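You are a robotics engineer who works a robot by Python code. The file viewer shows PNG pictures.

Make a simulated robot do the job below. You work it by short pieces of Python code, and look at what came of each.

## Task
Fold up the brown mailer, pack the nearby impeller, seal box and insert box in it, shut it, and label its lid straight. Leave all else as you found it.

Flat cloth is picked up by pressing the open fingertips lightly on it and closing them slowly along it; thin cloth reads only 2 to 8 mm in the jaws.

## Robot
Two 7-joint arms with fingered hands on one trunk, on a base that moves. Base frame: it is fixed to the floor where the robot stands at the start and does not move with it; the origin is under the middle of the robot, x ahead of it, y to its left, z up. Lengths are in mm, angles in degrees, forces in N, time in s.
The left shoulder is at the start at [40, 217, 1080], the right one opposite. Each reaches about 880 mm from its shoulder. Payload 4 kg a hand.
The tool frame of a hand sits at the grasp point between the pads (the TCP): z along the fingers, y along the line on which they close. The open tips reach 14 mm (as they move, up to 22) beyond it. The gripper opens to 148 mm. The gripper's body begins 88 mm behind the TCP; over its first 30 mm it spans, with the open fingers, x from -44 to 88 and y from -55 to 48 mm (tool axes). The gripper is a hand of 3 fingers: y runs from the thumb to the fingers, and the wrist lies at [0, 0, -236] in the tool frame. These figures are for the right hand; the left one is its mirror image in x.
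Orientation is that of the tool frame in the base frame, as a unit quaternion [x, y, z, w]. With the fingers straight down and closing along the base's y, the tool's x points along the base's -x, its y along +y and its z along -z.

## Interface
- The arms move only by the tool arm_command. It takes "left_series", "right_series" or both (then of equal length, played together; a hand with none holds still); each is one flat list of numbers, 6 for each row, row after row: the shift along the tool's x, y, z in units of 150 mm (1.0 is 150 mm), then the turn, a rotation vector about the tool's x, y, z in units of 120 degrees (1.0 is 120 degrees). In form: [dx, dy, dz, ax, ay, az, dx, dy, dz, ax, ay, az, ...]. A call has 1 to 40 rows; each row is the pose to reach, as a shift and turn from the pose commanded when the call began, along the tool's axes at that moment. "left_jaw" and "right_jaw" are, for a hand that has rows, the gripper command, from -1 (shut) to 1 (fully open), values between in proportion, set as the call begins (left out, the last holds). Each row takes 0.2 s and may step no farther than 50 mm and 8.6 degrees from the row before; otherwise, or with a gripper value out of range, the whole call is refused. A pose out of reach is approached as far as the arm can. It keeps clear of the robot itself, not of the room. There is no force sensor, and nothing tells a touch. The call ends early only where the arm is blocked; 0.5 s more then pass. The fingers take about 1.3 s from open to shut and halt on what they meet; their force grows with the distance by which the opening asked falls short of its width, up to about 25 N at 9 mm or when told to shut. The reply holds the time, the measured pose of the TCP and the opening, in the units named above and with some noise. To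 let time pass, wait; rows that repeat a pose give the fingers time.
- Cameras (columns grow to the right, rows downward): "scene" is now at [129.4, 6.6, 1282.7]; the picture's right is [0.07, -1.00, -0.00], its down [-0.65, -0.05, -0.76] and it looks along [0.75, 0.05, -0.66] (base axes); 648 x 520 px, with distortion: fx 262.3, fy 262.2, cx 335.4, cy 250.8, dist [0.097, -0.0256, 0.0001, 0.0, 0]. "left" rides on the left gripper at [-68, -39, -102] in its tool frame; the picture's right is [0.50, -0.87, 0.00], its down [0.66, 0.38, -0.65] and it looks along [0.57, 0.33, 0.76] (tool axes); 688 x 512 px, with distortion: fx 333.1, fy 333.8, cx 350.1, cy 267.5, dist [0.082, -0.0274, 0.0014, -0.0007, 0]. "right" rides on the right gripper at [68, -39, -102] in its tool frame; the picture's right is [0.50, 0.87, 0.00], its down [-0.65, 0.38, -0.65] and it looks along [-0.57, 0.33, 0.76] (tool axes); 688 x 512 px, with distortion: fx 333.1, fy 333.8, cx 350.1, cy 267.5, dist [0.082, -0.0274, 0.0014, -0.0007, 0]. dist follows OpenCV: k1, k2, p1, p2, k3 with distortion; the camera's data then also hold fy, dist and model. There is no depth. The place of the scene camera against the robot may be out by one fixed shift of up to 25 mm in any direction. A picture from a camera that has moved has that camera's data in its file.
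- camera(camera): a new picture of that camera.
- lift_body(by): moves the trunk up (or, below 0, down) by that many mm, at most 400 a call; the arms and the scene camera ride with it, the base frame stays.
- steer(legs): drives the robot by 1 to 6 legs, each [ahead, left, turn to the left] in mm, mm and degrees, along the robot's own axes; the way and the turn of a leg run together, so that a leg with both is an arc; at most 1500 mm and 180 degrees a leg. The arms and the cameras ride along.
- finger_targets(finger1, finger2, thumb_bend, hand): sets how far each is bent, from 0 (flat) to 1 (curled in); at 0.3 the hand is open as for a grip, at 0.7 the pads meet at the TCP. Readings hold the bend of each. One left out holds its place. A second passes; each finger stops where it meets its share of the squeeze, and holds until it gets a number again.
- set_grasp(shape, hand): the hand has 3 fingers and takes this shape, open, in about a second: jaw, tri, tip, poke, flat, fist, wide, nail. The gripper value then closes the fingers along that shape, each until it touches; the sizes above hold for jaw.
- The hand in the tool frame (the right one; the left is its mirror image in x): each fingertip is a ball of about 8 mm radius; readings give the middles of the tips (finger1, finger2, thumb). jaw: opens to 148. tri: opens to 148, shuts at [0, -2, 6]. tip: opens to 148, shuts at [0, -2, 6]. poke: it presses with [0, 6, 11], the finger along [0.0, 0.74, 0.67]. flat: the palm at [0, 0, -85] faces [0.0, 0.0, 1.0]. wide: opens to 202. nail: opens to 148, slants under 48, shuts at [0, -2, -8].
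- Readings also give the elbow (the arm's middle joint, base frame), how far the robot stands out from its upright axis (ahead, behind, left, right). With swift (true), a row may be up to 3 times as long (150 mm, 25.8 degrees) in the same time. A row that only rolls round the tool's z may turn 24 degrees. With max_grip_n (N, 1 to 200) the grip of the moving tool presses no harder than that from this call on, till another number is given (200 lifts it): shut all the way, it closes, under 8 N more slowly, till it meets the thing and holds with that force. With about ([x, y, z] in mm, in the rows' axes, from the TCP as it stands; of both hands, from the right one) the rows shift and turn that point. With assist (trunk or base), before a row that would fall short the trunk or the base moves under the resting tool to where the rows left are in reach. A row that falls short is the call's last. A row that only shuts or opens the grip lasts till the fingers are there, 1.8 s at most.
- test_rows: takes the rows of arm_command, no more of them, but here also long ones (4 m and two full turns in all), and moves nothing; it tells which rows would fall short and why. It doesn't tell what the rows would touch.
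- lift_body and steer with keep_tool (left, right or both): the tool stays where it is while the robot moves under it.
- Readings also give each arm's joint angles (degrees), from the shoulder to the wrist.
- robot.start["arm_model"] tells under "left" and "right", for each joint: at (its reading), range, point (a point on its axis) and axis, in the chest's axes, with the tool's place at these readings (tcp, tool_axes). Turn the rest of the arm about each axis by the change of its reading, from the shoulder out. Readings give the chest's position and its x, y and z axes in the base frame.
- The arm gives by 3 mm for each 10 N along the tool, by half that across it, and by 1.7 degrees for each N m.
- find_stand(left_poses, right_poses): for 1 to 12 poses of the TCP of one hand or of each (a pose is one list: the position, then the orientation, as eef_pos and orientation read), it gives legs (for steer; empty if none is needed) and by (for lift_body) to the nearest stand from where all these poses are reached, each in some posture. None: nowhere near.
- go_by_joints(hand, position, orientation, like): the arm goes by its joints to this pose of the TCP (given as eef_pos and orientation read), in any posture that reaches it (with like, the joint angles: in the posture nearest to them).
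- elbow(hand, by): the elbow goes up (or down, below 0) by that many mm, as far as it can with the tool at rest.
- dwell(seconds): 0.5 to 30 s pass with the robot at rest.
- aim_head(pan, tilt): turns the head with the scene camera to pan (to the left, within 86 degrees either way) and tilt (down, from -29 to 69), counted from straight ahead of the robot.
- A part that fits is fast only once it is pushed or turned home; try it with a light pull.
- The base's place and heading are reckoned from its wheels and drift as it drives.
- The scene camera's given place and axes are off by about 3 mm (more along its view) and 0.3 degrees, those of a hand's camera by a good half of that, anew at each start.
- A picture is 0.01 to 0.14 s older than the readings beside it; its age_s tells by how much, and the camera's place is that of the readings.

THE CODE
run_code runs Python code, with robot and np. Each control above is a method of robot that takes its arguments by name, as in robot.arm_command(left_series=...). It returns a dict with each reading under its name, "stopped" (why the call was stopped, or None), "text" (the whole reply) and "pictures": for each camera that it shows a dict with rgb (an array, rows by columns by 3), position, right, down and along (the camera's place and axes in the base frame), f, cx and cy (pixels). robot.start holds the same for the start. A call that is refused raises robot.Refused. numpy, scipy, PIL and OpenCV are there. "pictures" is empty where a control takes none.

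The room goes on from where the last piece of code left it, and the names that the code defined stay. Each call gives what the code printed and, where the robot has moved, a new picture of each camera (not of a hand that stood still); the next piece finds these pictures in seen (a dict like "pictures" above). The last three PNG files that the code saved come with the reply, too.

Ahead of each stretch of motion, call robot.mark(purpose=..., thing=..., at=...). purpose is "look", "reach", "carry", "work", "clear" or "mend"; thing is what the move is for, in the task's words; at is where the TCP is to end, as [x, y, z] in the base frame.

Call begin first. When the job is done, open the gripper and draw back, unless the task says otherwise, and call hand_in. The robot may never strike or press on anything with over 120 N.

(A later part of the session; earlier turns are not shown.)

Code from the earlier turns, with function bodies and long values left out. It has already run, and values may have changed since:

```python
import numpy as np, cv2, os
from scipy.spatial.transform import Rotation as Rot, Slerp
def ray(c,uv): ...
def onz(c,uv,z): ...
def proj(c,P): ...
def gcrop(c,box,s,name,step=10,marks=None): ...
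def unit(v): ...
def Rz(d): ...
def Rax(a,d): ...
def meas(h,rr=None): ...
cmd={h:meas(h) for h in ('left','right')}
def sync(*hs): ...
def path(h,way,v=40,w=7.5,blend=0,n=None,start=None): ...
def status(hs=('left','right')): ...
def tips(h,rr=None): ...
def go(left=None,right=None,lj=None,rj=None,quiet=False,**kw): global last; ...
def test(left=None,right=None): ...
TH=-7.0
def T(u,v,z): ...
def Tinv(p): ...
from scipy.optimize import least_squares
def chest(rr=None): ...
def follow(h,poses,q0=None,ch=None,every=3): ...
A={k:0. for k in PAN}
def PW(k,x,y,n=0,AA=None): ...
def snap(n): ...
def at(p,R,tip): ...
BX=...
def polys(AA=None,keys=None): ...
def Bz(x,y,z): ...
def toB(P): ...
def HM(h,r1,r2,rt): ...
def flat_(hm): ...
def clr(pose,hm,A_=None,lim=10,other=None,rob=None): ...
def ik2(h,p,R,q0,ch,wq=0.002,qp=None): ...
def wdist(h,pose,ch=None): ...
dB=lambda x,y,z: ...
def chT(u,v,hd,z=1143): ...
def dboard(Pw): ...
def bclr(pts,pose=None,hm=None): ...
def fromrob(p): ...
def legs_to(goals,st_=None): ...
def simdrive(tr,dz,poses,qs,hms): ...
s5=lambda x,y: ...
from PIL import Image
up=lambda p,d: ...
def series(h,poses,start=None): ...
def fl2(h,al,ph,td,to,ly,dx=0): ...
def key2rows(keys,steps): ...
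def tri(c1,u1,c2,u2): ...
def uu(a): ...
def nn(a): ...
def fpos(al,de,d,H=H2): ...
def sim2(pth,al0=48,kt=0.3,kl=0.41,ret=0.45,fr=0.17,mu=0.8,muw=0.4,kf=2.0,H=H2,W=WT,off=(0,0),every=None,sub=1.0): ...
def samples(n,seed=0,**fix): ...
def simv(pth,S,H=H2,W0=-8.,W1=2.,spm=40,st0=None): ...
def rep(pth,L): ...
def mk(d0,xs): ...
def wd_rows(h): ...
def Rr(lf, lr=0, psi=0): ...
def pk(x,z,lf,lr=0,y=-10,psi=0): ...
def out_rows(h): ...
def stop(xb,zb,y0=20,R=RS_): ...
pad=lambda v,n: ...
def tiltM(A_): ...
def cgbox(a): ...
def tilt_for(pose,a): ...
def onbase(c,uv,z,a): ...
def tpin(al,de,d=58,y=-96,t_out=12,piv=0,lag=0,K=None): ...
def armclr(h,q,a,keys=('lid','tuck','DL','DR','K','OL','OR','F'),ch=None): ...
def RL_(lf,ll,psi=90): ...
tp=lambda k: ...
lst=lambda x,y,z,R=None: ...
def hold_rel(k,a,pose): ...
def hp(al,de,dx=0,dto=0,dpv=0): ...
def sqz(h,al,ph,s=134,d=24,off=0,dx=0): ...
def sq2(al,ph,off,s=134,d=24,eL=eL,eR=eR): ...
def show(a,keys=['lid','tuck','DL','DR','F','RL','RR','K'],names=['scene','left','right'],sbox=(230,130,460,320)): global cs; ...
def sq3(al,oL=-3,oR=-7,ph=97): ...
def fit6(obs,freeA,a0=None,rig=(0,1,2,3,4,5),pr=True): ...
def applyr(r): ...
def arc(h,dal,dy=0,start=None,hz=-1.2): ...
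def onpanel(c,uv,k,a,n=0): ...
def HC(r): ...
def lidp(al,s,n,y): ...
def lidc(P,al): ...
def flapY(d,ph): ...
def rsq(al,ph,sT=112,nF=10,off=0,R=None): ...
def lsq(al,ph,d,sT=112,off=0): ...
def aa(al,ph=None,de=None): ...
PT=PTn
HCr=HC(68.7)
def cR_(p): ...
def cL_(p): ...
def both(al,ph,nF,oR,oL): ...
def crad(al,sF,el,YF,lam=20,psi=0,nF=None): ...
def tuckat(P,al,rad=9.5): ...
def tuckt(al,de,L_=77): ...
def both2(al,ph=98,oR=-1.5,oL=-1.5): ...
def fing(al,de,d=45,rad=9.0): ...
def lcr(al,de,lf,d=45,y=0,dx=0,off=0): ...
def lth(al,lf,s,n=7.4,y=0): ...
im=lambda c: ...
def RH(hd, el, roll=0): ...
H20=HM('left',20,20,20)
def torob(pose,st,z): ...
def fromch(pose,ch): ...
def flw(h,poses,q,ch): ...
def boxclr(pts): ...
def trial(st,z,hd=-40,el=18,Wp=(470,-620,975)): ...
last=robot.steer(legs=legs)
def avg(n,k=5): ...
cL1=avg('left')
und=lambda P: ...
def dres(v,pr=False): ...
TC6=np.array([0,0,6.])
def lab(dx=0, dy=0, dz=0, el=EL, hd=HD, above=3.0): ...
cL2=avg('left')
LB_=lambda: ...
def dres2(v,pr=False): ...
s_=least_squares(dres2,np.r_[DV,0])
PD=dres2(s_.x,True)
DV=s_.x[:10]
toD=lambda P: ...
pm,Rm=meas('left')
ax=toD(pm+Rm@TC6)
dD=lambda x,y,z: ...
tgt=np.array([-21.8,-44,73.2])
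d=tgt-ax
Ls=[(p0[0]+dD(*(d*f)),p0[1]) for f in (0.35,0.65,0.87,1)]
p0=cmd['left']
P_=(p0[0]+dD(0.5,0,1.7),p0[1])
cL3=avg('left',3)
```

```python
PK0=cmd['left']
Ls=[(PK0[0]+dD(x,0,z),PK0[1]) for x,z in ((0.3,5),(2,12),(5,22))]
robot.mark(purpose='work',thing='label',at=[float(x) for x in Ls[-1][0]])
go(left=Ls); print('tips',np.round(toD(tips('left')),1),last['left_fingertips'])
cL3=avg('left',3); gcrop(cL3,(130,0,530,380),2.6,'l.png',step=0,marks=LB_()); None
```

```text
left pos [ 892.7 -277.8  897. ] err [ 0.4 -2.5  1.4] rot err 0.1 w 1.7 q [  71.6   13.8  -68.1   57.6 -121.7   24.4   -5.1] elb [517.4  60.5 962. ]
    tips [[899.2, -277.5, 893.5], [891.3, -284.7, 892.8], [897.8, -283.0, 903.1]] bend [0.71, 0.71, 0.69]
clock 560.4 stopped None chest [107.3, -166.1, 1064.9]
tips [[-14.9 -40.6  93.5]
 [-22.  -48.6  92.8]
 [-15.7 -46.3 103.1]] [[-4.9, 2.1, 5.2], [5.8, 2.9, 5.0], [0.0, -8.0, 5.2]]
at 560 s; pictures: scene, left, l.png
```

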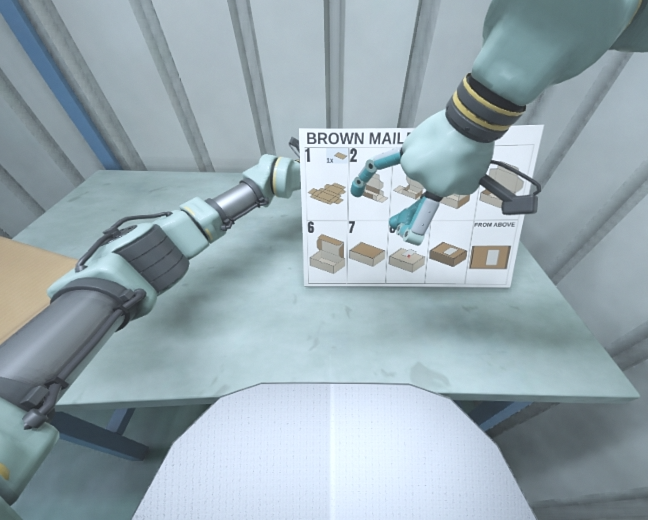

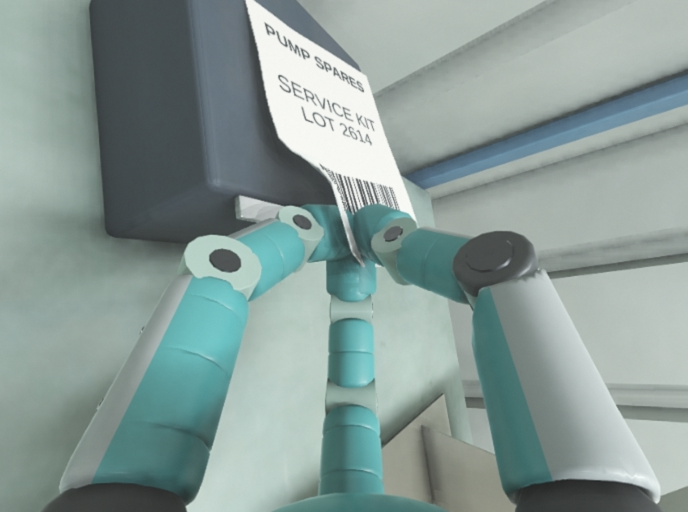

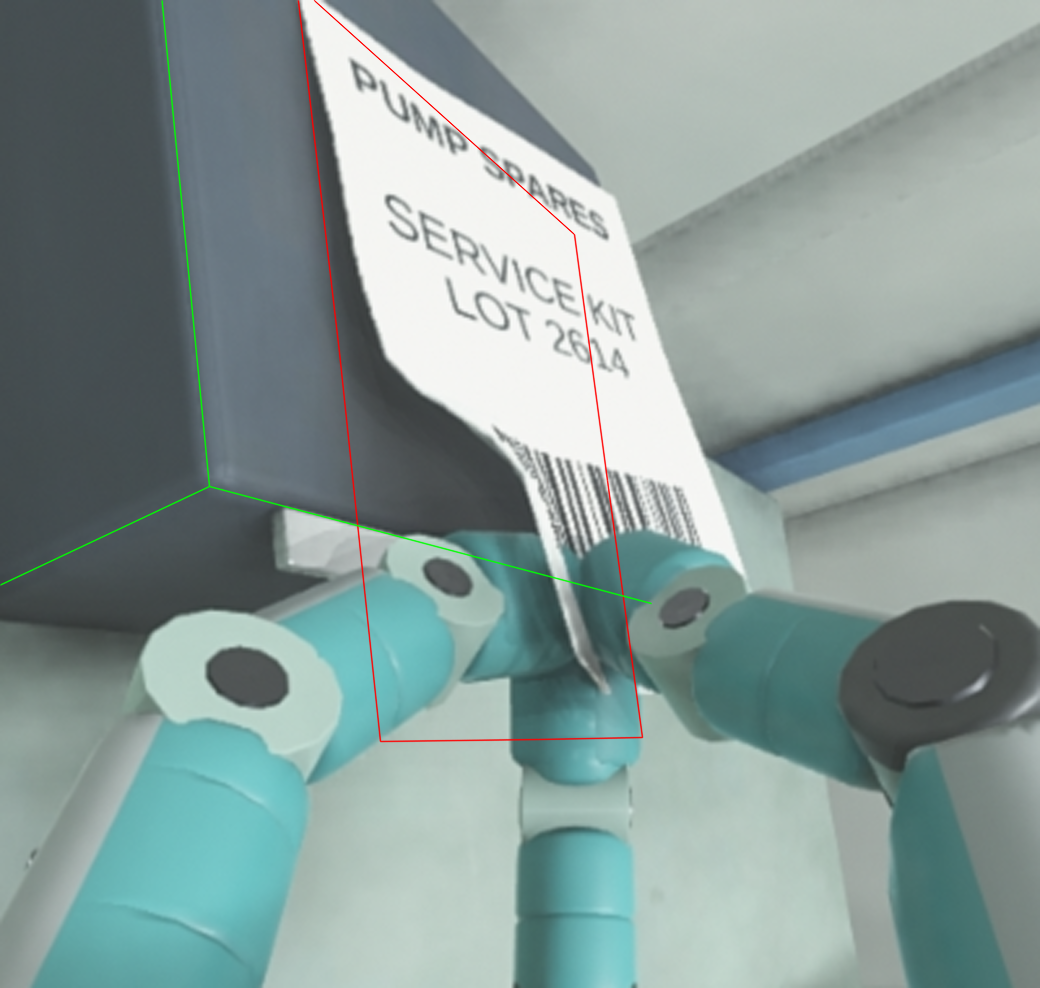

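```python
Ls=[(PK0[0]+dD(x,y,z),PK0[1]) for x,y,z in ((7,0,34),(8,2,50),(6,6,70))]
robot.mark(purpose='carry',thing='label',at=[float(x) for x in Ls[-1][0]])
go(left=Ls); print('tips',np.round(toD(tips('left')),1),last['left_fingertips'])
cL3=avg('left',3); gcrop(cL3,(130,0,530,380),2.6,'l.png',step=0,marks=LB_()); None
```

```text
left pos [ 891.6 -271.7  944.7] err [-2.3 -2.3  1.1] rot err 0.1 w 1.5 q [  75.7   15.7  -68.    61.1 -123.6   29.5   -2.6] elb [523.1  77.3 990.7]
    tips [[898.1, -271.4, 941.2], [890.2, -278.6, 940.5], [896.7, -276.9, 950.8]] bend [0.71, 0.71, 0.69]
clock 561.4 stopped None chest [107.1, -166.1, 1064.9]
tips [[-16.6 -34.7 141.2]
 [-23.7 -42.6 140.5]
 [-17.4 -40.3 150.8]] [[-4.9, 2.1, 5.2], [5.8, 2.9, 5.0], [0.0, -8.0, 5.2]]
at 561 s; pictures: scene, left, l.png
```

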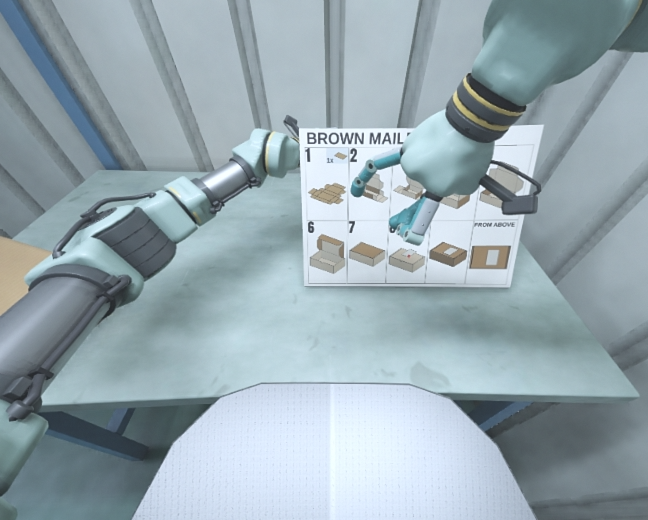

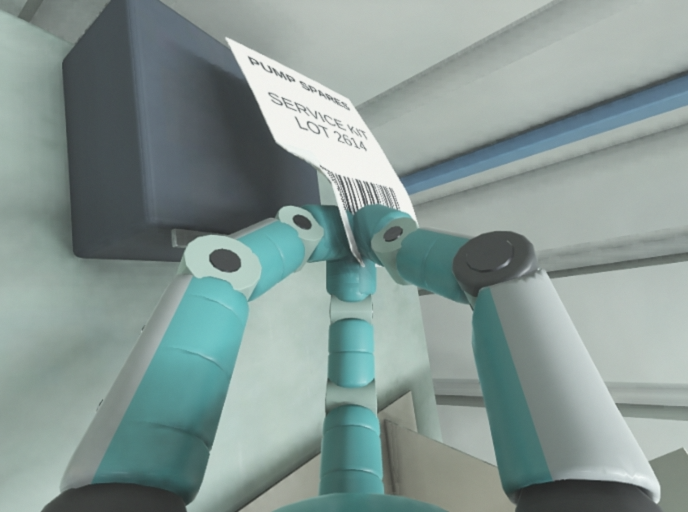

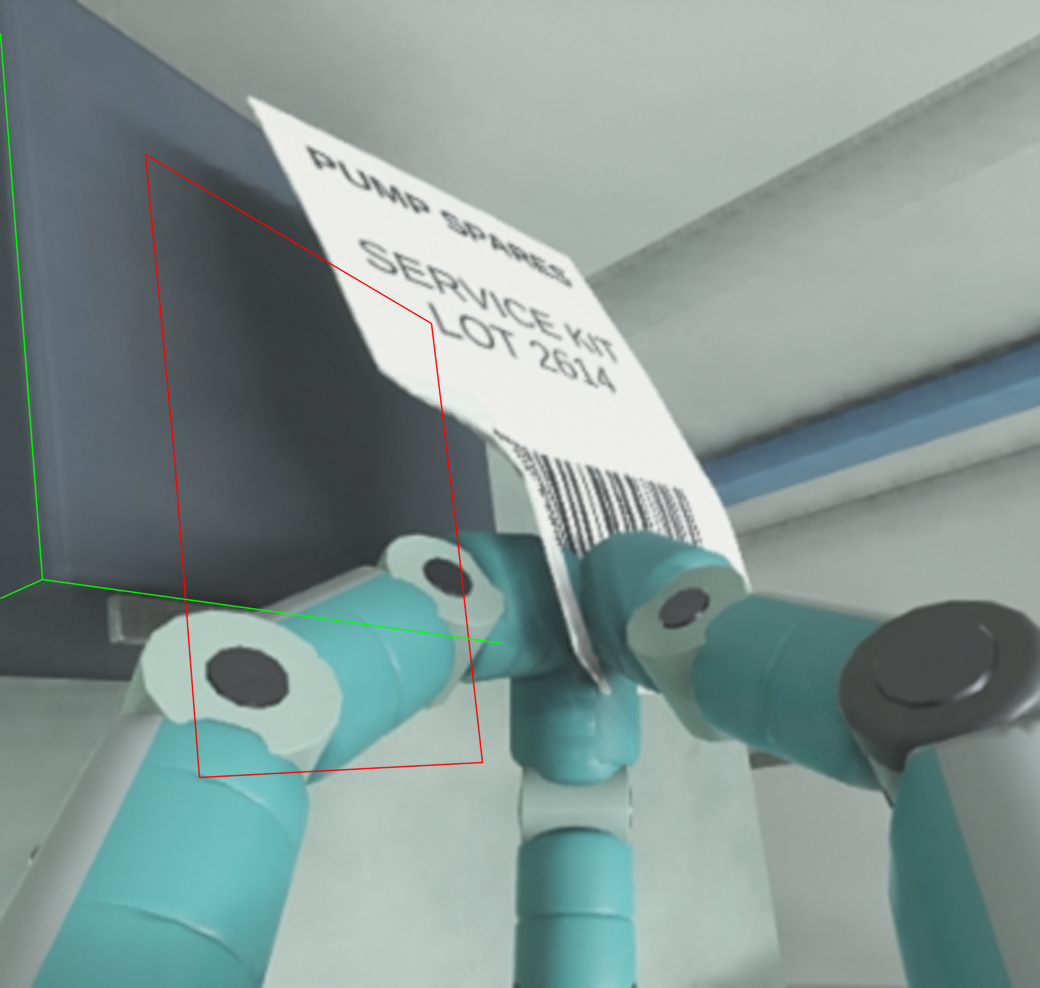

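```python
STP=(-392,-295,-1.1)
PT_=(fromrob([535,235,1000]),RH(-56,27))
pm,Rm=meas('left')
LABT=np.array([Rm.T@(PD(DV[6]+x+5,DV[7]-y,145-z)-pm) for x,y,z in ((117,0,30),(117,78,5),(0,78,0),(0,0,0),(60,78,0),(60,0,20))])
Ls=path('left',[(cmd['left'][0]+dD(-25,75,40),RH(-43,20)),PT_],v=40,blend=50); print(len(Ls))
o=flw('left',Ls,np.array(last['left_joint angles'],float),chest())
for p,(q,e,pts) in zip(Ls,o): print(np.round(Tinv(p[0])),np.round(q),'e %.0f'%e,'board',bclr(pts,p,H20),'label %.0f'%dboard(LABT@p[1].T+p[0]).min(),'box %.0f'%boxclr(pts))
legs,tr=legs_to([STP]); print(legs)
simdrive(tr,0,{'left':Ls[-1],'right':meas('right')},{'left':o[-1][0],'right':last['right_joint angles']},{'left':H20,'right':HCr})
ch=chT(*STP,z=1064.5); q=o[-1][0]
for el in (20,30,40):
    P=(Bz(45,0,108),RH(-60,el)); oo=flw('left',path('left',[P],v=20,w=4,start=fromch(((PT_[0]-chest()[0])@Rz(-6.9),Rz(-6.9).T@PT_[1]),ch)),q,ch); print(el,np.round(oo[-1][0]),'e %.0f'%oo[-1][1],'wd %.0f'%wdist('left',P,ch),np.round(Tinv(oo[-1][2][3])))
P=at(Bz(135,-18,92),Rr(10,30,0),PT); q,e,m,pts=ik2('right',*P,last['right_joint angles'],ch); print('right',np.round(q),e,wdist('right',P,ch))
t=test(left=Ls)
```

```text
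10
[ 531. -728.  961.] [  77.   20.  -69.   64. -115.   32.  -10.] e 0 board (38, 49) label 202 box 79
[ 516. -697.  975.] [  79.   26.  -69.   69. -111.   35.  -13.] e 0 board (70, 66) label 181 box 71
[ 492. -668.  984.] [  79.   32.  -69.   75. -108.   38.  -15.] e 0 board (102, 66) label 155 box 64
[ 463. -645.  987.] [  79.   38.  -69.   83. -107.   40.  -15.] e 0 board (133, 71) label 126 box 58
[ 433. -622.  989.] [  78.   43.  -68.   89. -105.   42.  -17.] e 0 board (165, 72) label 97 box 57
[ 403. -599.  992.] [  78.   49.  -67.   95. -101.   44.  -19.] e 0 board (197, 81) label 70 box 59
[ 373. -576.  994.] [ 77.  54. -66. 100. -97.  45. -22.] e 0 board (230, 93) label 56 box 63
[ 342. -553.  996.] [ 76.  60. -65. 104. -93.  47. -27.] e 0 board (263, 107) label 63 box 74
[ 312. -530.  998.] [ 75.  65. -63. 107. -88.  49. -32.] e 0 board (296, 129) label 80 box 88
[ 282. -507. 1000.] [ 74.  71. -62. 110. -82.  52. -37.] e 0 board (329, 154) label 94 box 106
[[-143.1, 434.4, -0.0]]
   trunk (43, [-271.0, -688.0], -1)
   leg (220, [-392.0, -295.0], -1)
   left box (90, [-392.0, -295.0], -1)
   left board (199, [-271.0, -688.0], -1)
   left wall (777, [-271.0, -688.0], -1)
   right box (137, [-392.0, -295.0], -1)
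   right board (107, [-271.0, -688.0], -1)
   right wall (145, [-271.0, -688.0], -1)
20 [  60.   66.  -68.  125. -101.   25.  -15.] e 0 wd 361 [-187.  242.  990.]
30 [  68.   64.  -70.  125. -108.   41.  -11.] e 0 wd 359 [-166.  235. 1006.]
40 [  76.   61.  -73.  124. -111.   56.  -11.] e 0 wd 365 [-141.  222. 1025.]
right [ 125.   -1. -139.   90.  -51.   23.  159.] 0.00554676764821643 500.6658387363353
every row is in reach
left fingertips at the last pose, as now bent (base frame): [[667.0, 6.0, 996.0], [657.0, 1.0, 995.0], [665.0, 0.0, 1005.0]]
at 561 s; pictures: scene
```

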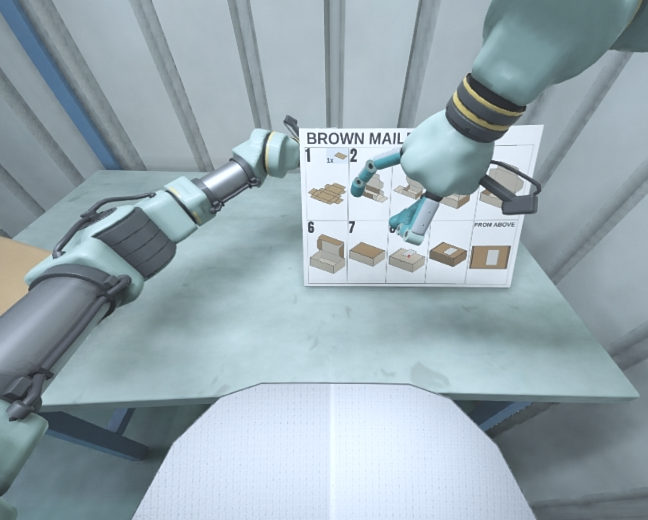

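```python
robot.mark(purpose='carry',thing='label',at=[float(x) for x in Bz(45,0,108)])
go(left=Ls,quiet=True)
cLa=snap('left'); cSa=snap('scene'); cRa=snap('right')
ok=cLa['rgb'][60:170,270:380].min(2).mean(); print('white',ok, last['left_gripper_width'])
if not last['stopped'] and ok>130:
    last=robot.steer(legs=legs); sync()
status(); print(last['robot x, y, heading'],Tinv(np.r_[last['robot x, y, heading'][:2],0]))
cS,cL,cR=avg('scene'),avg('left',3),avg('right',3)
gcrop(cS,(120,100,460,330),3,'s.png',step=20,marks=polys(A,['lid','F','RL','RR']))
gcrop(cR,(0,0,688,512),1.5,'r.png',step=20,marks=polys(A,['lid','F','RL','RR']))
gcrop(cL,(0,0,688,512),1.5,'l.png',step=20,marks=polys(A,['lid','F','RL','RR'])); None
```

```text
white 193.25314049586777 1.5
left pos [ 570.   473.8 1001.5] err [0. 0. 0.] rot err 0.0 w 1.5 q [ 73.5  71.1 -60.7 111.1 -82.5  51.6 -36.8] elb [ 255.3  824.3 1042. ]
    tips [[576.1, 472.9, 997.3], [566.4, 468.3, 996.7], [573.9, 466.5, 1006.3]] bend [0.71, 0.71, 0.69]
right pos [ 429.1  164.1 1010.7] err [0. 0. 0.] rot err 0.0 w 28.3 q [ 135.6   35.1 -116.   119.8  -82.    67.3  124.9] elb [ 234.3 -136.5 1283.8]
    tips [[403.4, 160.6, 1038.3], [478.8, 213.4, 1028.9], [430.5, 166.0, 1005.2]] bend [0.78, 0.36, 0.91]
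clock 567.2 stopped None chest [15.5, 297.9, 1067.2]
[13.1, 296.6, -6.3] [-391.7 -285.2    0. ]
at 567 s; pictures: scene, right, left, s.png, r.png, l.png
```

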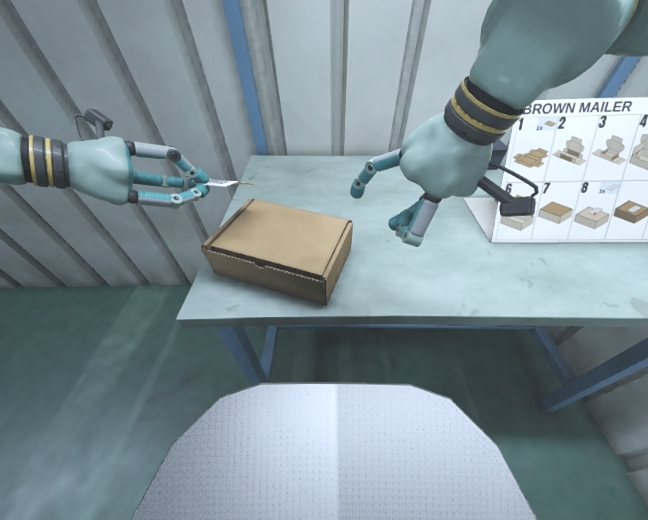

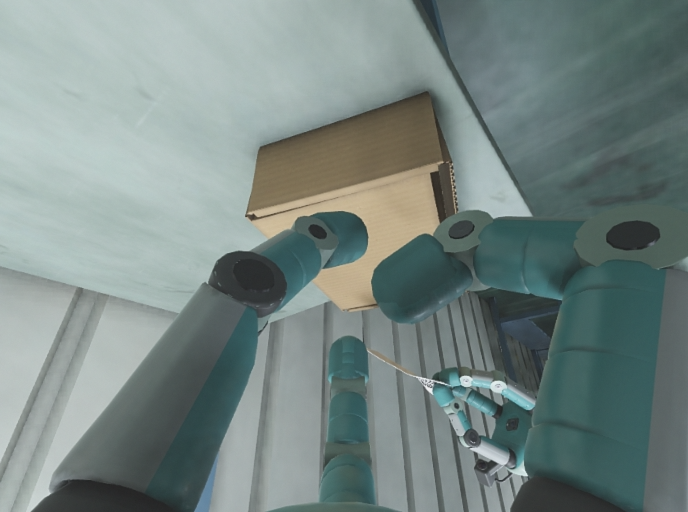

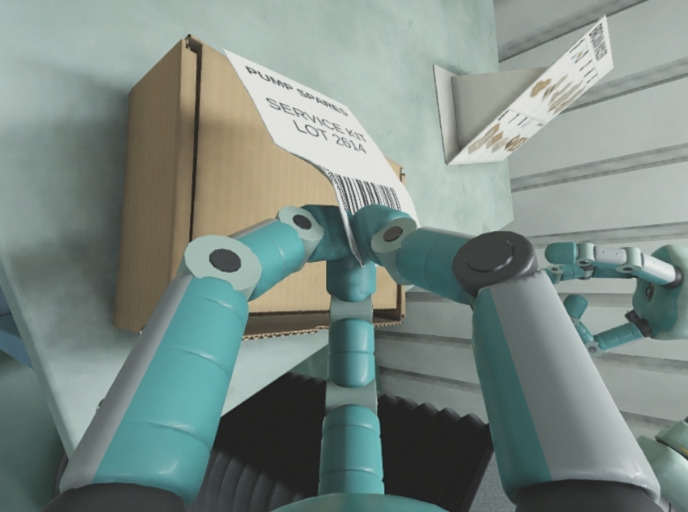

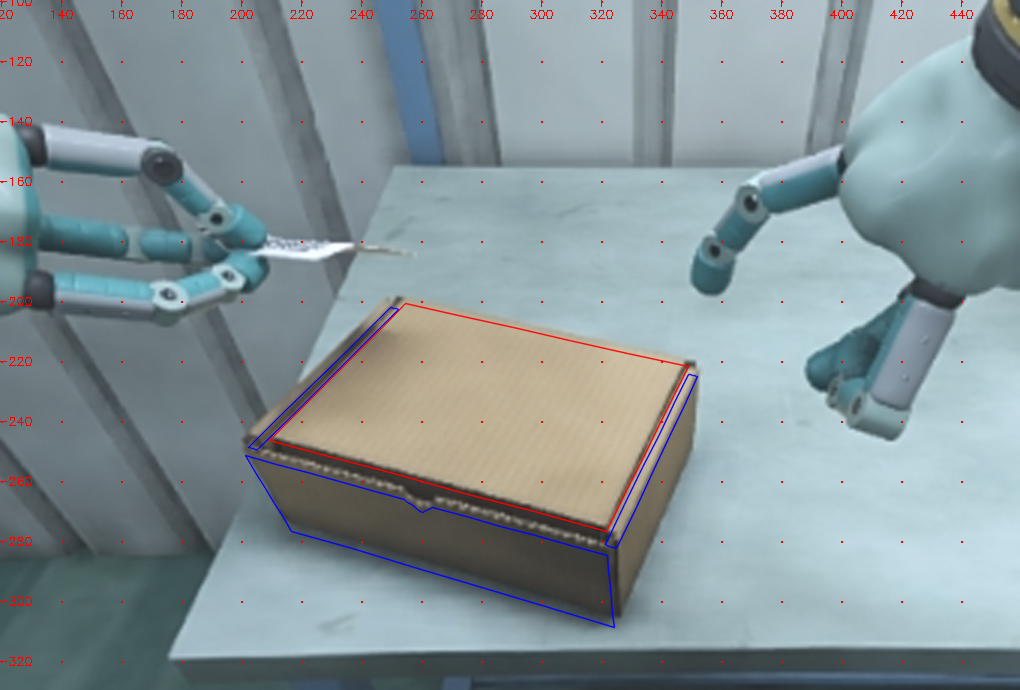

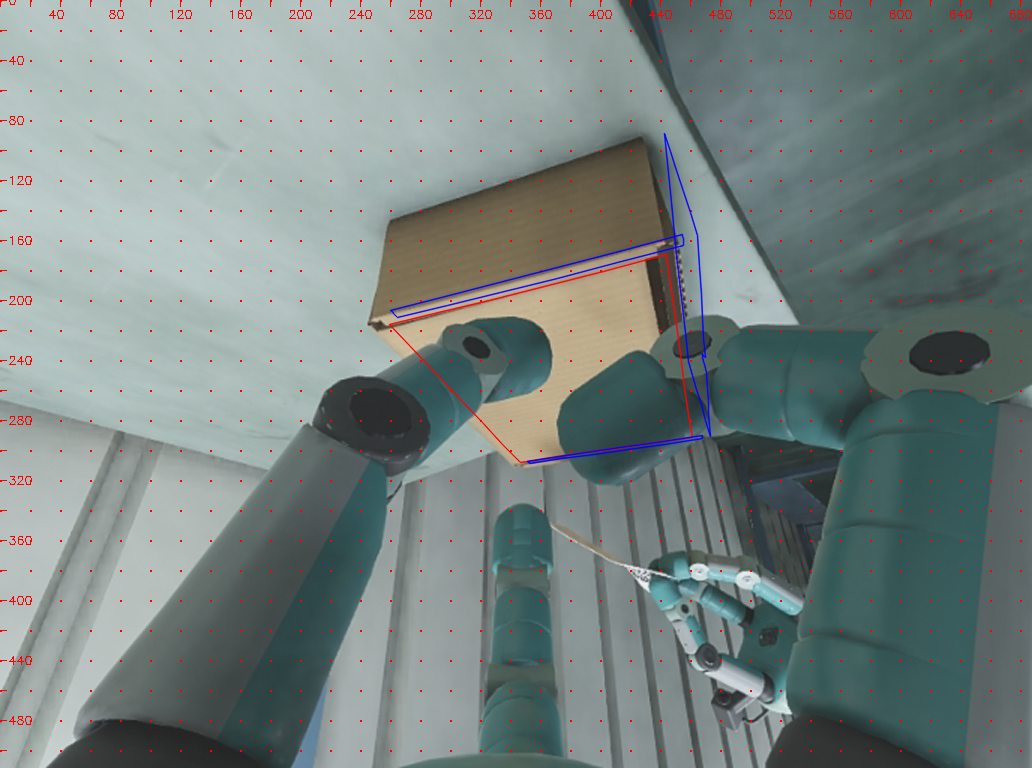

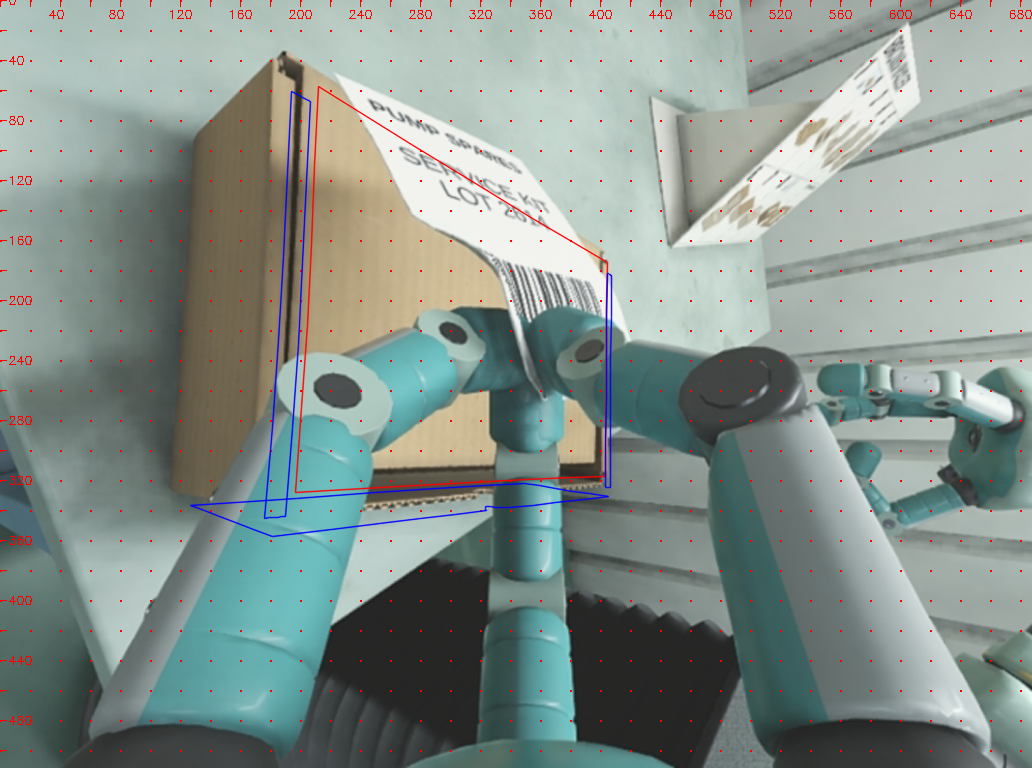

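```python
gcrop(cL,(105,20,435,350),3,'l.png',step=10)
gcrop(cR,(235,80,485,420),3,'r.png',step=10)
a=gcrop(cS,(185,160,275,205),11,None,step=10); b=gcrop(cS,(190,190,365,315),5.66,None,step=10)
w=min(a.shape[1],b.shape[1]); Image.fromarray(np.vstack([a[:,:w],b[:,:w]])).save('s.png')
```

```text
at 567 s; pictures: l.png, r.png, s.png
```

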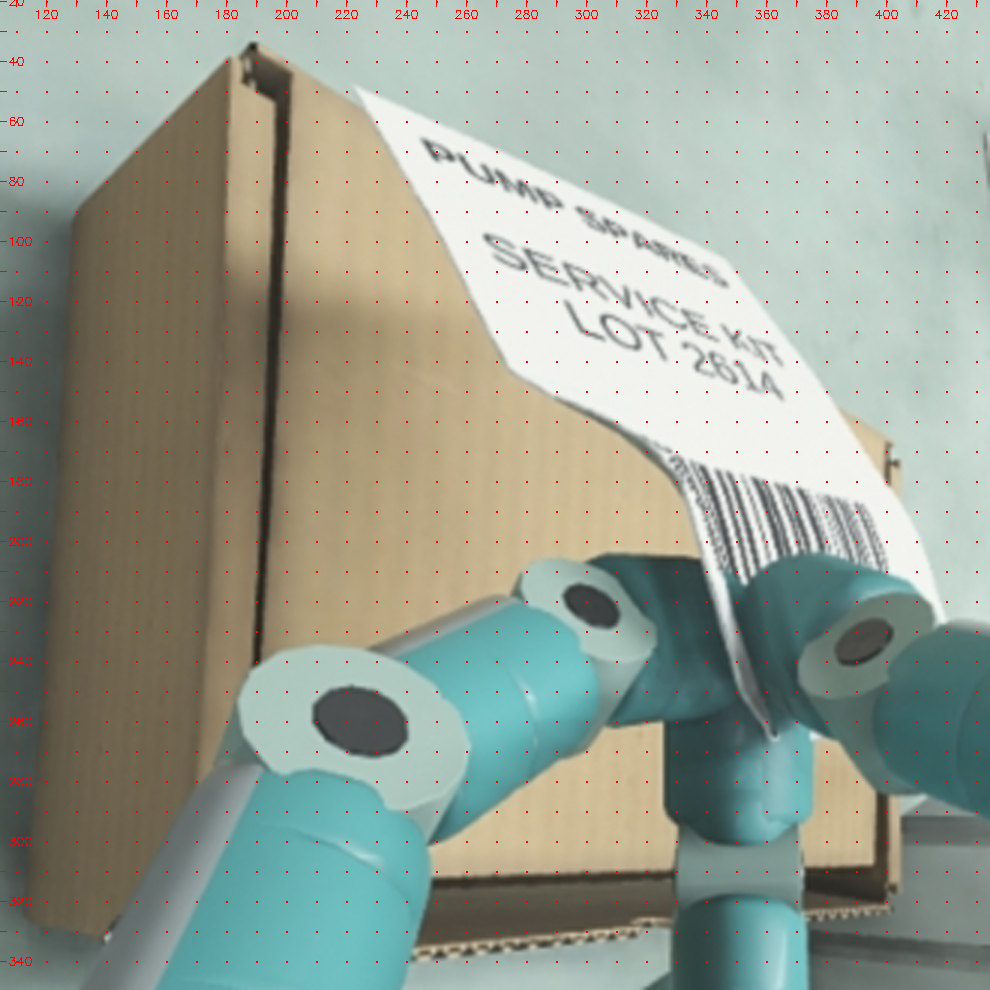

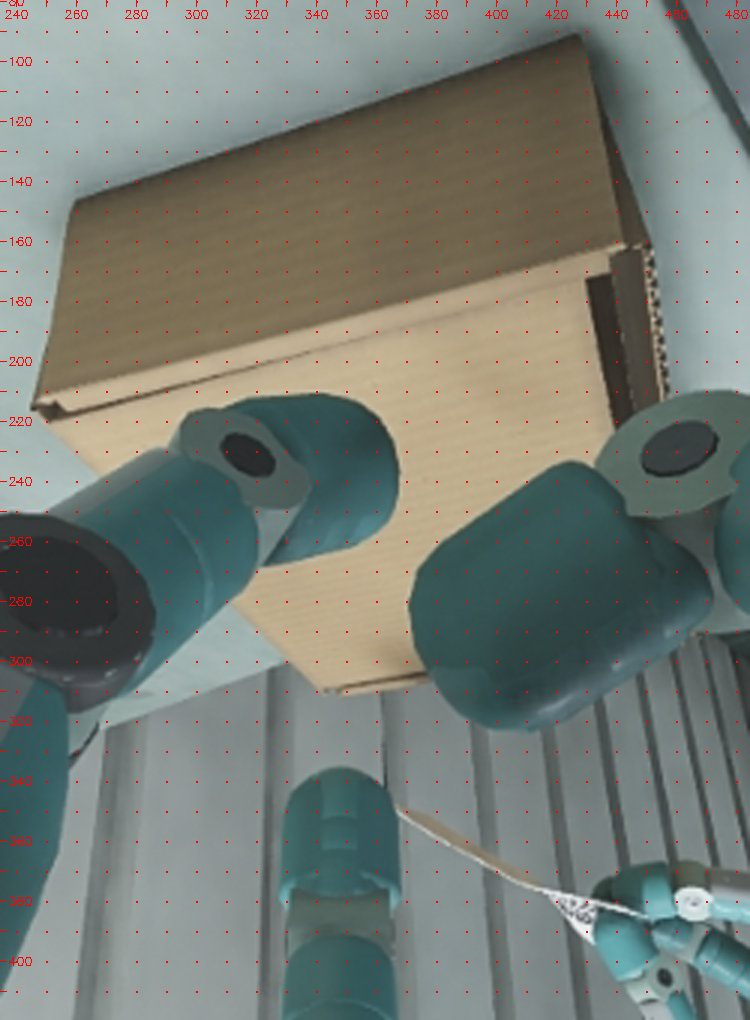

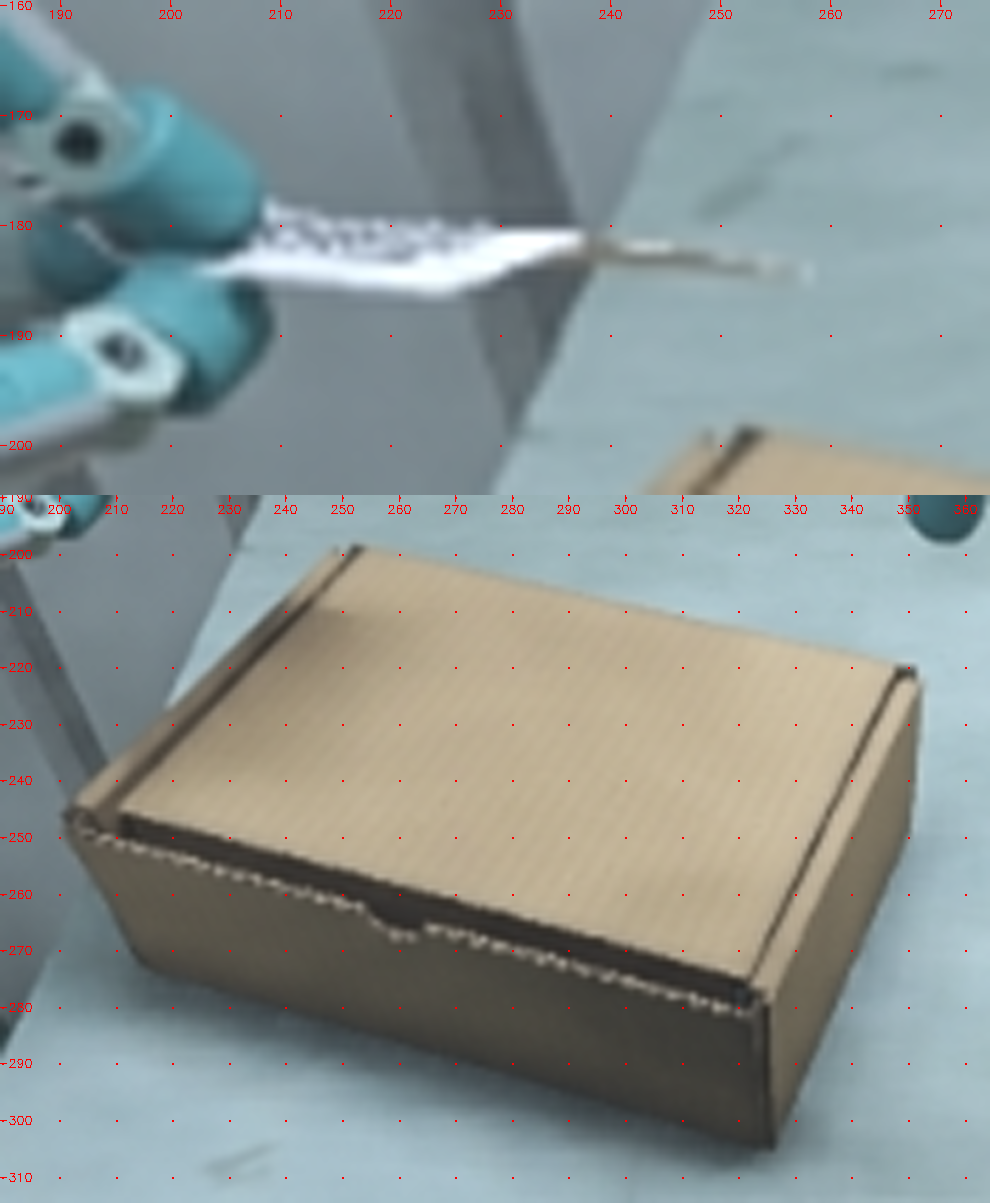

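```python
A.update(aa(-1.5,88,86))
obL=[(cL,(129,89),'OL',171.5,128.18,-1.5),(cL,(181.5,38),'OL',172.5,211,-1.5),(cL,(202,43),'lid',256,118.32,-1.5),(cL,(400,167),'lid',256,-118.32,-1.5),(cL,(396,307.5),'lid',420.5,-118.32,-1.5),(cL,(111,325),'OL',0,128.18,-1.5),(cL,(401,322),'F',-83,-124.7,0)]
obR=[(cR,(428,90.5),'OR',0,-128.18,-1.5),(cR,(259,146.5),'OR',171.5,-128.18,-1.5),(cR,(246,212),'OR',172.5,-211,-1.5),(cR,(443,160),'OR',-1,-211,-1.5),(cR,(430,173),'lid',420.5,-118.32,-1.5),(cR,(250,219),'lid',256,-118.32,-1.5),(cR,(342,310),'K',256,124.7,-1.5)]
obS=[(cS,(253.5,198.3),'lid',256,118.32,-1.5),(cS,(347.5,219.5),'lid',256,-118.32,-1.5),(cS,(322.5,275.3),'lid',420.5,-118.32,-1.5),(cS,(211,245.3),'lid',420.5,118.32,-1.5),(cS,(326,305),'OR',0,-128.18,-1.5),(cS,(214,272),'OL',0,128.18,-1.5),(cS,(350.7,249),'OR',171.5,-128.18,-1.5)]
for o_ in (obL,obR,obS): fit6(o_,['lid'],rig=(0,1,2,5))
r,a=fit6(obL+obR,['lid','K','F'],rig=(0,1,2,5))
for nm,(c1,u1,c2,u2) in {'FR scene':(cL,(346,105.5),cS,(258.5,184.5)),'FL scene':(cL,(222.5,48),cS,(258.5,184.5)),'FR right':(cL,(346,105.5),cR,(366,347.5)),'FL right':(cL,(222.5,48),cR,(366,347.5)),'NL':(cL,(362,265.5),cS,(191.5,179.7))}.items(): print(nm,tri(c1,u1,c2,u2))
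pm,Rm=meas('left'); print('pinch',toB(pm+Rm@np.array([0,-2.5,5.2])))
for t_ in (170,185,200,215,230):
    o_,d_=ray(cL,(222.5,48)); P=o_+d_*t_; print('FL',t_,np.round(toB(P)),np.round(proj(cS,[P])[0],1),np.round(proj(cR,[P])[0],1),'dist pinch %.0f'%np.linalg.norm(P-pm-Rm@np.array([0,-2.5,5.2])))
for t_ in (215,230,245,260):
    o_,d_=ray(cL,(346,105.5)); P=o_+d_*t_; print('FR',t_,np.round(toB(P)),np.round(proj(cS,[P])[0],1),np.round(proj(cR,[P])[0],1),'dist pinch %.0f'%np.linalg.norm(P-pm-Rm@np.array([0,-2.5,5.2])))
```

```text
shift/rot [ 8.9  4.2 -3.9  0.   0.   0.2] {'lid': np.float64(95.2)} al -1.7 res [1.4 0.3 1.2 1.  0.4 0.2 1. ]
shift/rot [10.3  2.7 -0.6  0.   0.   0.4] {'lid': np.float64(94.6)} al -1.1 res [0.7 0.8 2.  1.  1.8 2.2 1.2]
shift/rot [5.9 4.1 1.6 0.  0.  0.1] {'lid': np.float64(96.7)} al -3.2 res [1.6 2.3 2.3 0.5 1.4 2.9 1.2]
shift/rot [10.7  4.5 -2.7  0.   0.   0.4] {'lid': np.float64(93.8), 'K': np.float64(87.8), 'F': np.float64(85.2)} al -1.6 res [0.4 1.5 1.4 2.2 1.5 1.3 0.1 0.3 0.9 3.  1.3 1.5 3.1 1.8]
FR scene (array([144.1,  72. , 155.6]), np.float64(1.3))
FL scene (array([186.4, 115.2, 108. ]), np.float64(29.8))
FR right (array([137.6,  78.7, 159.9]), np.float64(2.5))
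FL right (array([150.1, 138.7, 138.2]), np.float64(10.2))
NL (array([ 41.2, 125.4, 210.8]), np.float64(1.8))
pinch [ 52.2 118.  198.4]
FL 170 [127. 151. 158.] [219.9 180.4] [386.8 359.5] dist pinch 92
FL 185 [136. 146. 147.] [226.4 183.5] [379.4 351.5] dist pinch 102
FL 200 [145. 140. 137.] [232.7 186.5] [372.1 343.7] dist pinch 113
FL 215 [154. 134. 126.] [238.7 189.3] [365. 336.] dist pinch 126
FL 230 [162. 128. 115.] [244.4 191.9] [357.9 328.3] dist pinch 138
FR 215 [140.  77. 160.] [254.5 183.7] [363.5 348. ] dist pinch 104
FR 230 [147.  68. 151.] [261.5 186.3] [355.1 339.9] dist pinch 117
FR 245 [155.  58. 143.] [268.2 188.8] [346.7 331.8] dist pinch 131
FR 260 [163.  48. 134.] [274.7 191.2] [338.1 323.7] dist pinch 146
at 567 s; pictures: none, as the robot has not moved
```

```python
from scipy.ndimage import map_coordinates,gaussian_filter
r,a=fit6(obL,['lid'],rig=(0,1,2,5),pr=False); applyr(r); ZL=r[2]; print(BX,'z off',ZL)
LLn,LWn=DV[8],DV[9]
gx,gy=np.meshgrid(np.arange(0,LLn,0.5),np.arange(0,LWn,0.5),indexing='ij')
def samp(c,P,sig=0):
    uv=proj(c,P.reshape(-1,3)); g=c['rgb'].astype(float).min(2)
    if sig: g=gaussian_filter(g,sig)
    return map_coordinates(g,[uv[:,1],uv[:,0]],order=1,cval=np.nan).reshape(P.shape[:-1])
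O_=PD(DV[6],DV[7],DV[5]+.7); ex,ey=dD(1,0,0),dD(0,-1,0); PP=O_+gx[...,None]*ex+gy[...,None]*ey
t1,t2=samp(cL1,PP),samp(cL2,PP)
Image.fromarray(np.nan_to_num(np.hstack([t1,t2]))[::-1].astype(np.uint8)).resize((2*t1.shape[1]*3,t1.shape[0]*3),Image.BICUBIC).save('t.png')
gcrop(cL,(210,35,420,215),5,'l.png',step=10); None
```

```text
{'o': array([484.3, 384.8,   0. ]), 'a': np.float64(-25.539153805408002)} z off -3.8955919994629045
at 567 s; pictures: t.png, l.png
```

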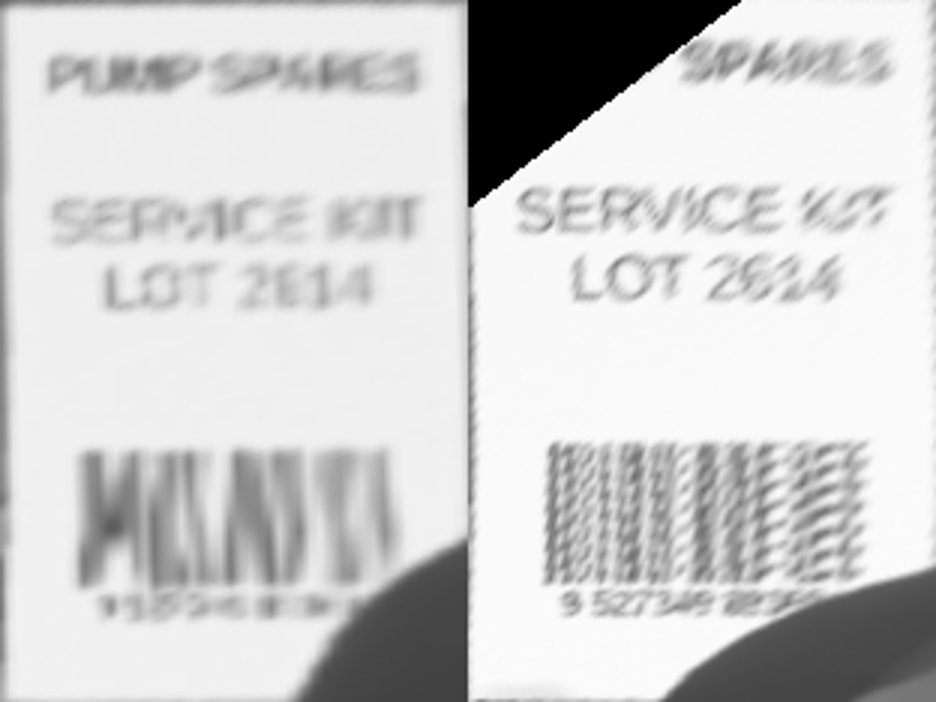

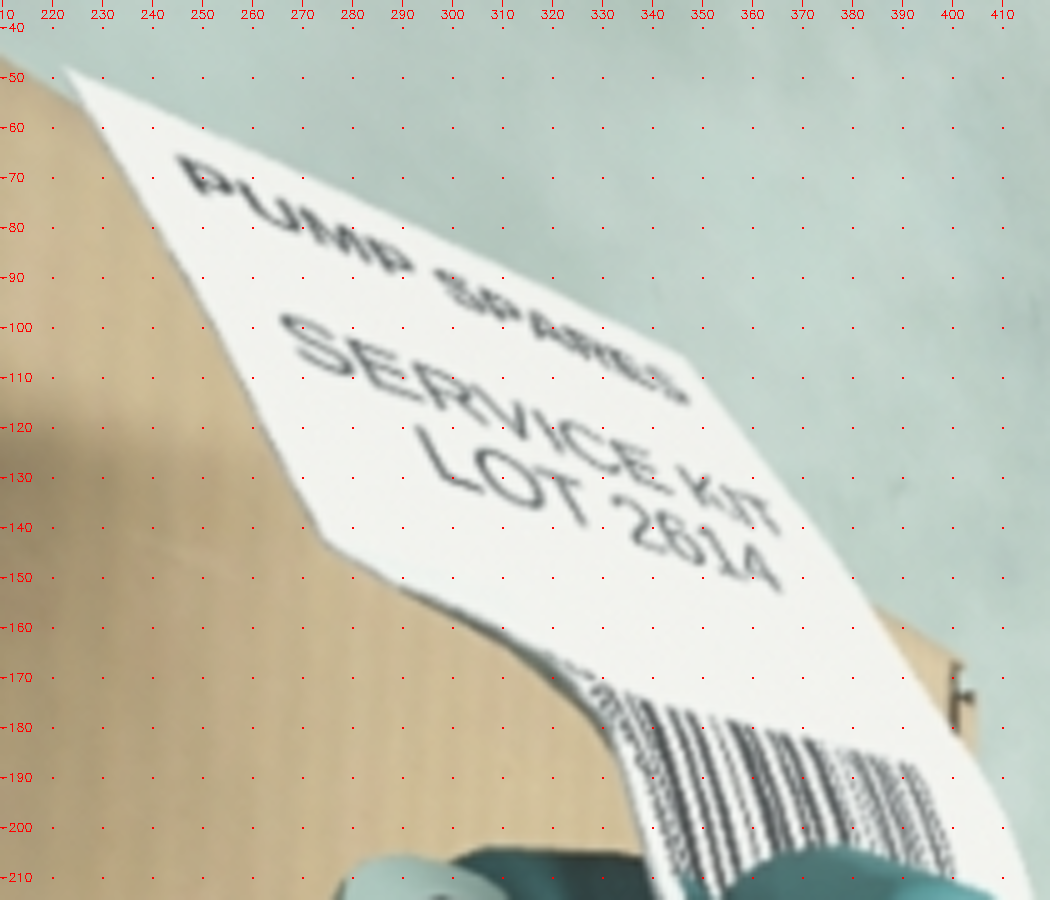

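```python
LP=np.array([(117,0),(117,77.5),(107.5,8.3),(101.7,70.2),(83.7,9),(77,68.3),(72.7,18.3),(65.8,18.3),(65.8,60.7)])
def labfit(c,uvs,x0,LP=LP,extra=None):
    uvs=np.array(uvs,float)
    def W(v,xy): 
        xy=np.atleast_2d(xy); L_=np.c_[xy[:,0]-117,38.75-xy[:,1],np.zeros(len(xy))]
        return np.array([Bz(*p) for p in L_@Rot.from_euler('ZYX',v[3:6],degrees=True).as_matrix().T+v[:3]])
    def res(v):
        o=(proj(c,W(v,LP))-uvs).ravel()
        for c2,uv,xy,w in extra or []: o=np.r_[o,w*(proj(c2,W(v,xy))[0]-uv)]
        return o
    s=least_squares(res,x0,x_scale=3); print('far edge centre',np.round(s.x[:3],1),'yaw %.1f pitch %.1f roll %.1f'%tuple(s.x[3:]),'rms %.2f'%np.sqrt(np.mean(s.fun**2)),'FL',np.round(toB(W(s.x,[117,0])[0]),1),'FR',np.round(toB(W(s.x,[117,77.5])[0]),1))
    return s.x,lambda xy:W(s.x,xy)
uv0=[(222.3,47.8),(346.3,105.6),(245.5,66),(347,115),(265.5,98),(365,141),(293,120),(300,131),(365.5,152.5)]
v1,W1=labfit(cL,uv0,[133,104,150,0,30,0])
v2,W2=labfit(cL,uv0,[133,104,150,0,30,0],extra=[(cS,(258.5,184.5),[117,77.5],0.7)])
pin=pm+Rm@np.array([0,-2.5,5.2]); print('pinch',toB(pin),'plane pinch',toB(W1([10,21])[0]))
print(proj(cS,W1([[117,0],[117,77.5],[58,77.5],[58,0]])),proj(cR,W1([[117,0],[117,77.5],[58,77.5]])))
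```

```text
far edge centre [137.   99.7 144.9] yaw 1.5 pitch 35.6 roll -7.6 rms 0.67 FL [133.  138.  140.7] FR [141.   61.3 149.1]
far edge centre [136.4 100.4 145.7] yaw 1.5 pitch 35.7 roll -7.6 rms 0.99 FL [132.4 138.7 141.5] FR [140.4  62.  149.8]
pinch [ 43.6 113.9 198.4] plane pinch [ 48.2 115.  205.3]
[[230.2 185.3]
 [263.1 186.8]
 [247.1 183.7]
 [210.7 182.1]] [[375.  346.8]
 [352.8 338. ]
 [392.  362.1]]
at 567 s; pictures: none, as the robot has not moved
```

```python
HZ=toB(PW('lid',256,0,0,A))[[0,2]]+[0,ZL]; print(HZ)
ztop=lambda X:HZ[1]+1.5-(HZ[0]-X)*np.tan(np.radians(1.6))
PIN=np.array([0,-2.5,5.2])
def labframe(W,pose):   # frame at the far edge centre, in the tool frame: x along chord from the pinch, y along the edge to the left
    FL,FR=W([[117,0],[117,77.5]]); c=(FL+FR)/2; y=unit(FL-FR); x=c-(pose[0]+pose[1]@PIN); x=unit(x-y*(x@y))
    return pose[1].T@(c-pose[0]),pose[1].T@np.c_[x,y,np.cross(x,y)]
LF=labframe(W2,meas('left'))
def lpl(X,Y,h,th,yaw=0,roll=0):
    R=Rz(BX['a']+yaw)@Rax([1,0,0],roll)@Rax([0,1,0],th)@LF[1].T; return at(Bz(X,Y,ztop(X)+h),R,LF[0])
H8=HM('left',8,8,8)
for h,th in ((12,20),(0,20),(0,17),(0,14)):
    p=lpl(150,-18,h,th); zz=p[1][:,2]@Rz(BX['a']); n_,P_,rad_=flat_(H8); Wb=toB(P_@p[1].T+p[0]); m=(Wb[:,0]+rad_>-10)
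    print(h,th,'pinch',np.round(toB(p[0]+p[1]@PIN)),'hd %.0f el %.0f'%(np.degrees(np.arctan2(zz[1],zz[0])),-np.degrees(np.arcsin(zz[2]))),'lowest over box %.0f'%(Wb[m,2]-rad_[m]).min(),n_[m][(Wb[m,2]-rad_[m]).argmin()],clr(p,H8,A,lim=12))
PL1=lpl(150,-18,13,19)
Ls=path('left',[(PL1[0]+dB(0,10,30),PL1[1]),PL1],v=32,blend=20)
RP=Rr(10,30,35); rpk=lambda X,Y,h:at(Bz(X,Y,ztop(X)+8+h),RP,PT)
Rs=path('right',[rpk(125,-95,55)],v=35,n=len(Ls)); print(len(Ls),len(Rs))
for i,(p,q_) in enumerate(zip(Ls,Rs)): print(i,clr(p,H8,A,lim=15,other=(q_,HCr)),'|',clr(q_,HCr,A,lim=15))
follow('left',Ls,every=10); follow('right',Rs+path('right',[rpk(135,-18,0)],start=Rs[-1]),every=10); t=test(left=Ls,right=Rs)
```

```text
[176.7  80.4]
12 20 pinch [ 50.  -1. 129.] hd -36 el 22 lowest over box 105 f2 
0 20 pinch [ 50.  -1. 117.] hd -36 el 22 lowest over box 93 f2 
0 17 pinch [ 49.  -1. 112.] hd -35 el 20 lowest over box 85 f2 f25-F 5, f27-lid 7, f27-tuck 10
0 14 pinch [ 47.  -1. 107.] hd -35 el 17 lowest over box 76 f2 f111-lid 10, f25-F -1, f27-lid -0, f27-tuck 2
5 5
0  | 
1  | 
2  | 
3  | 
4  | 
0 [560.1 449.4 991.4] q [ 72.  70. -62. 115. -87.  46. -34.] e 0 0 elb [ 260.  824. 1033.] wr [ 458.  636. 1092.]
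4 [526.6 368.1 931.4] q [  64.   64.  -68.  126. -118.   32.  -11.] e 0 0 elb [283. 803. 994.] wr [ 421.  561. 1017.]
0 [454.  179.8 998.9] q [ 132.   32. -116.  116.  -84.   63.  127.] e 0 0 elb [ 254. -121. 1273.] wr [ 394.  114. 1217.]
7 [595.9 307.7 896.9] q [ 110.   11. -116.   88.  -92.   46.  134.] e 0 0 elb [ 364.   -4. 1182.] wr [ 513.  217. 1098.]
every row is in reach
left fingertips at the last pose, as now bent (base frame): [[535.0, 364.0, 930.0], [525.0, 360.0, 926.0], [530.0, 358.0, 938.0]]
right fingertips at the last pose, as now bent (base frame): [[523.0, 233.0, 975.0], [600.0, 282.0, 983.0], [554.0, 242.0, 946.0]]
at 567 s; pictures: scene
```

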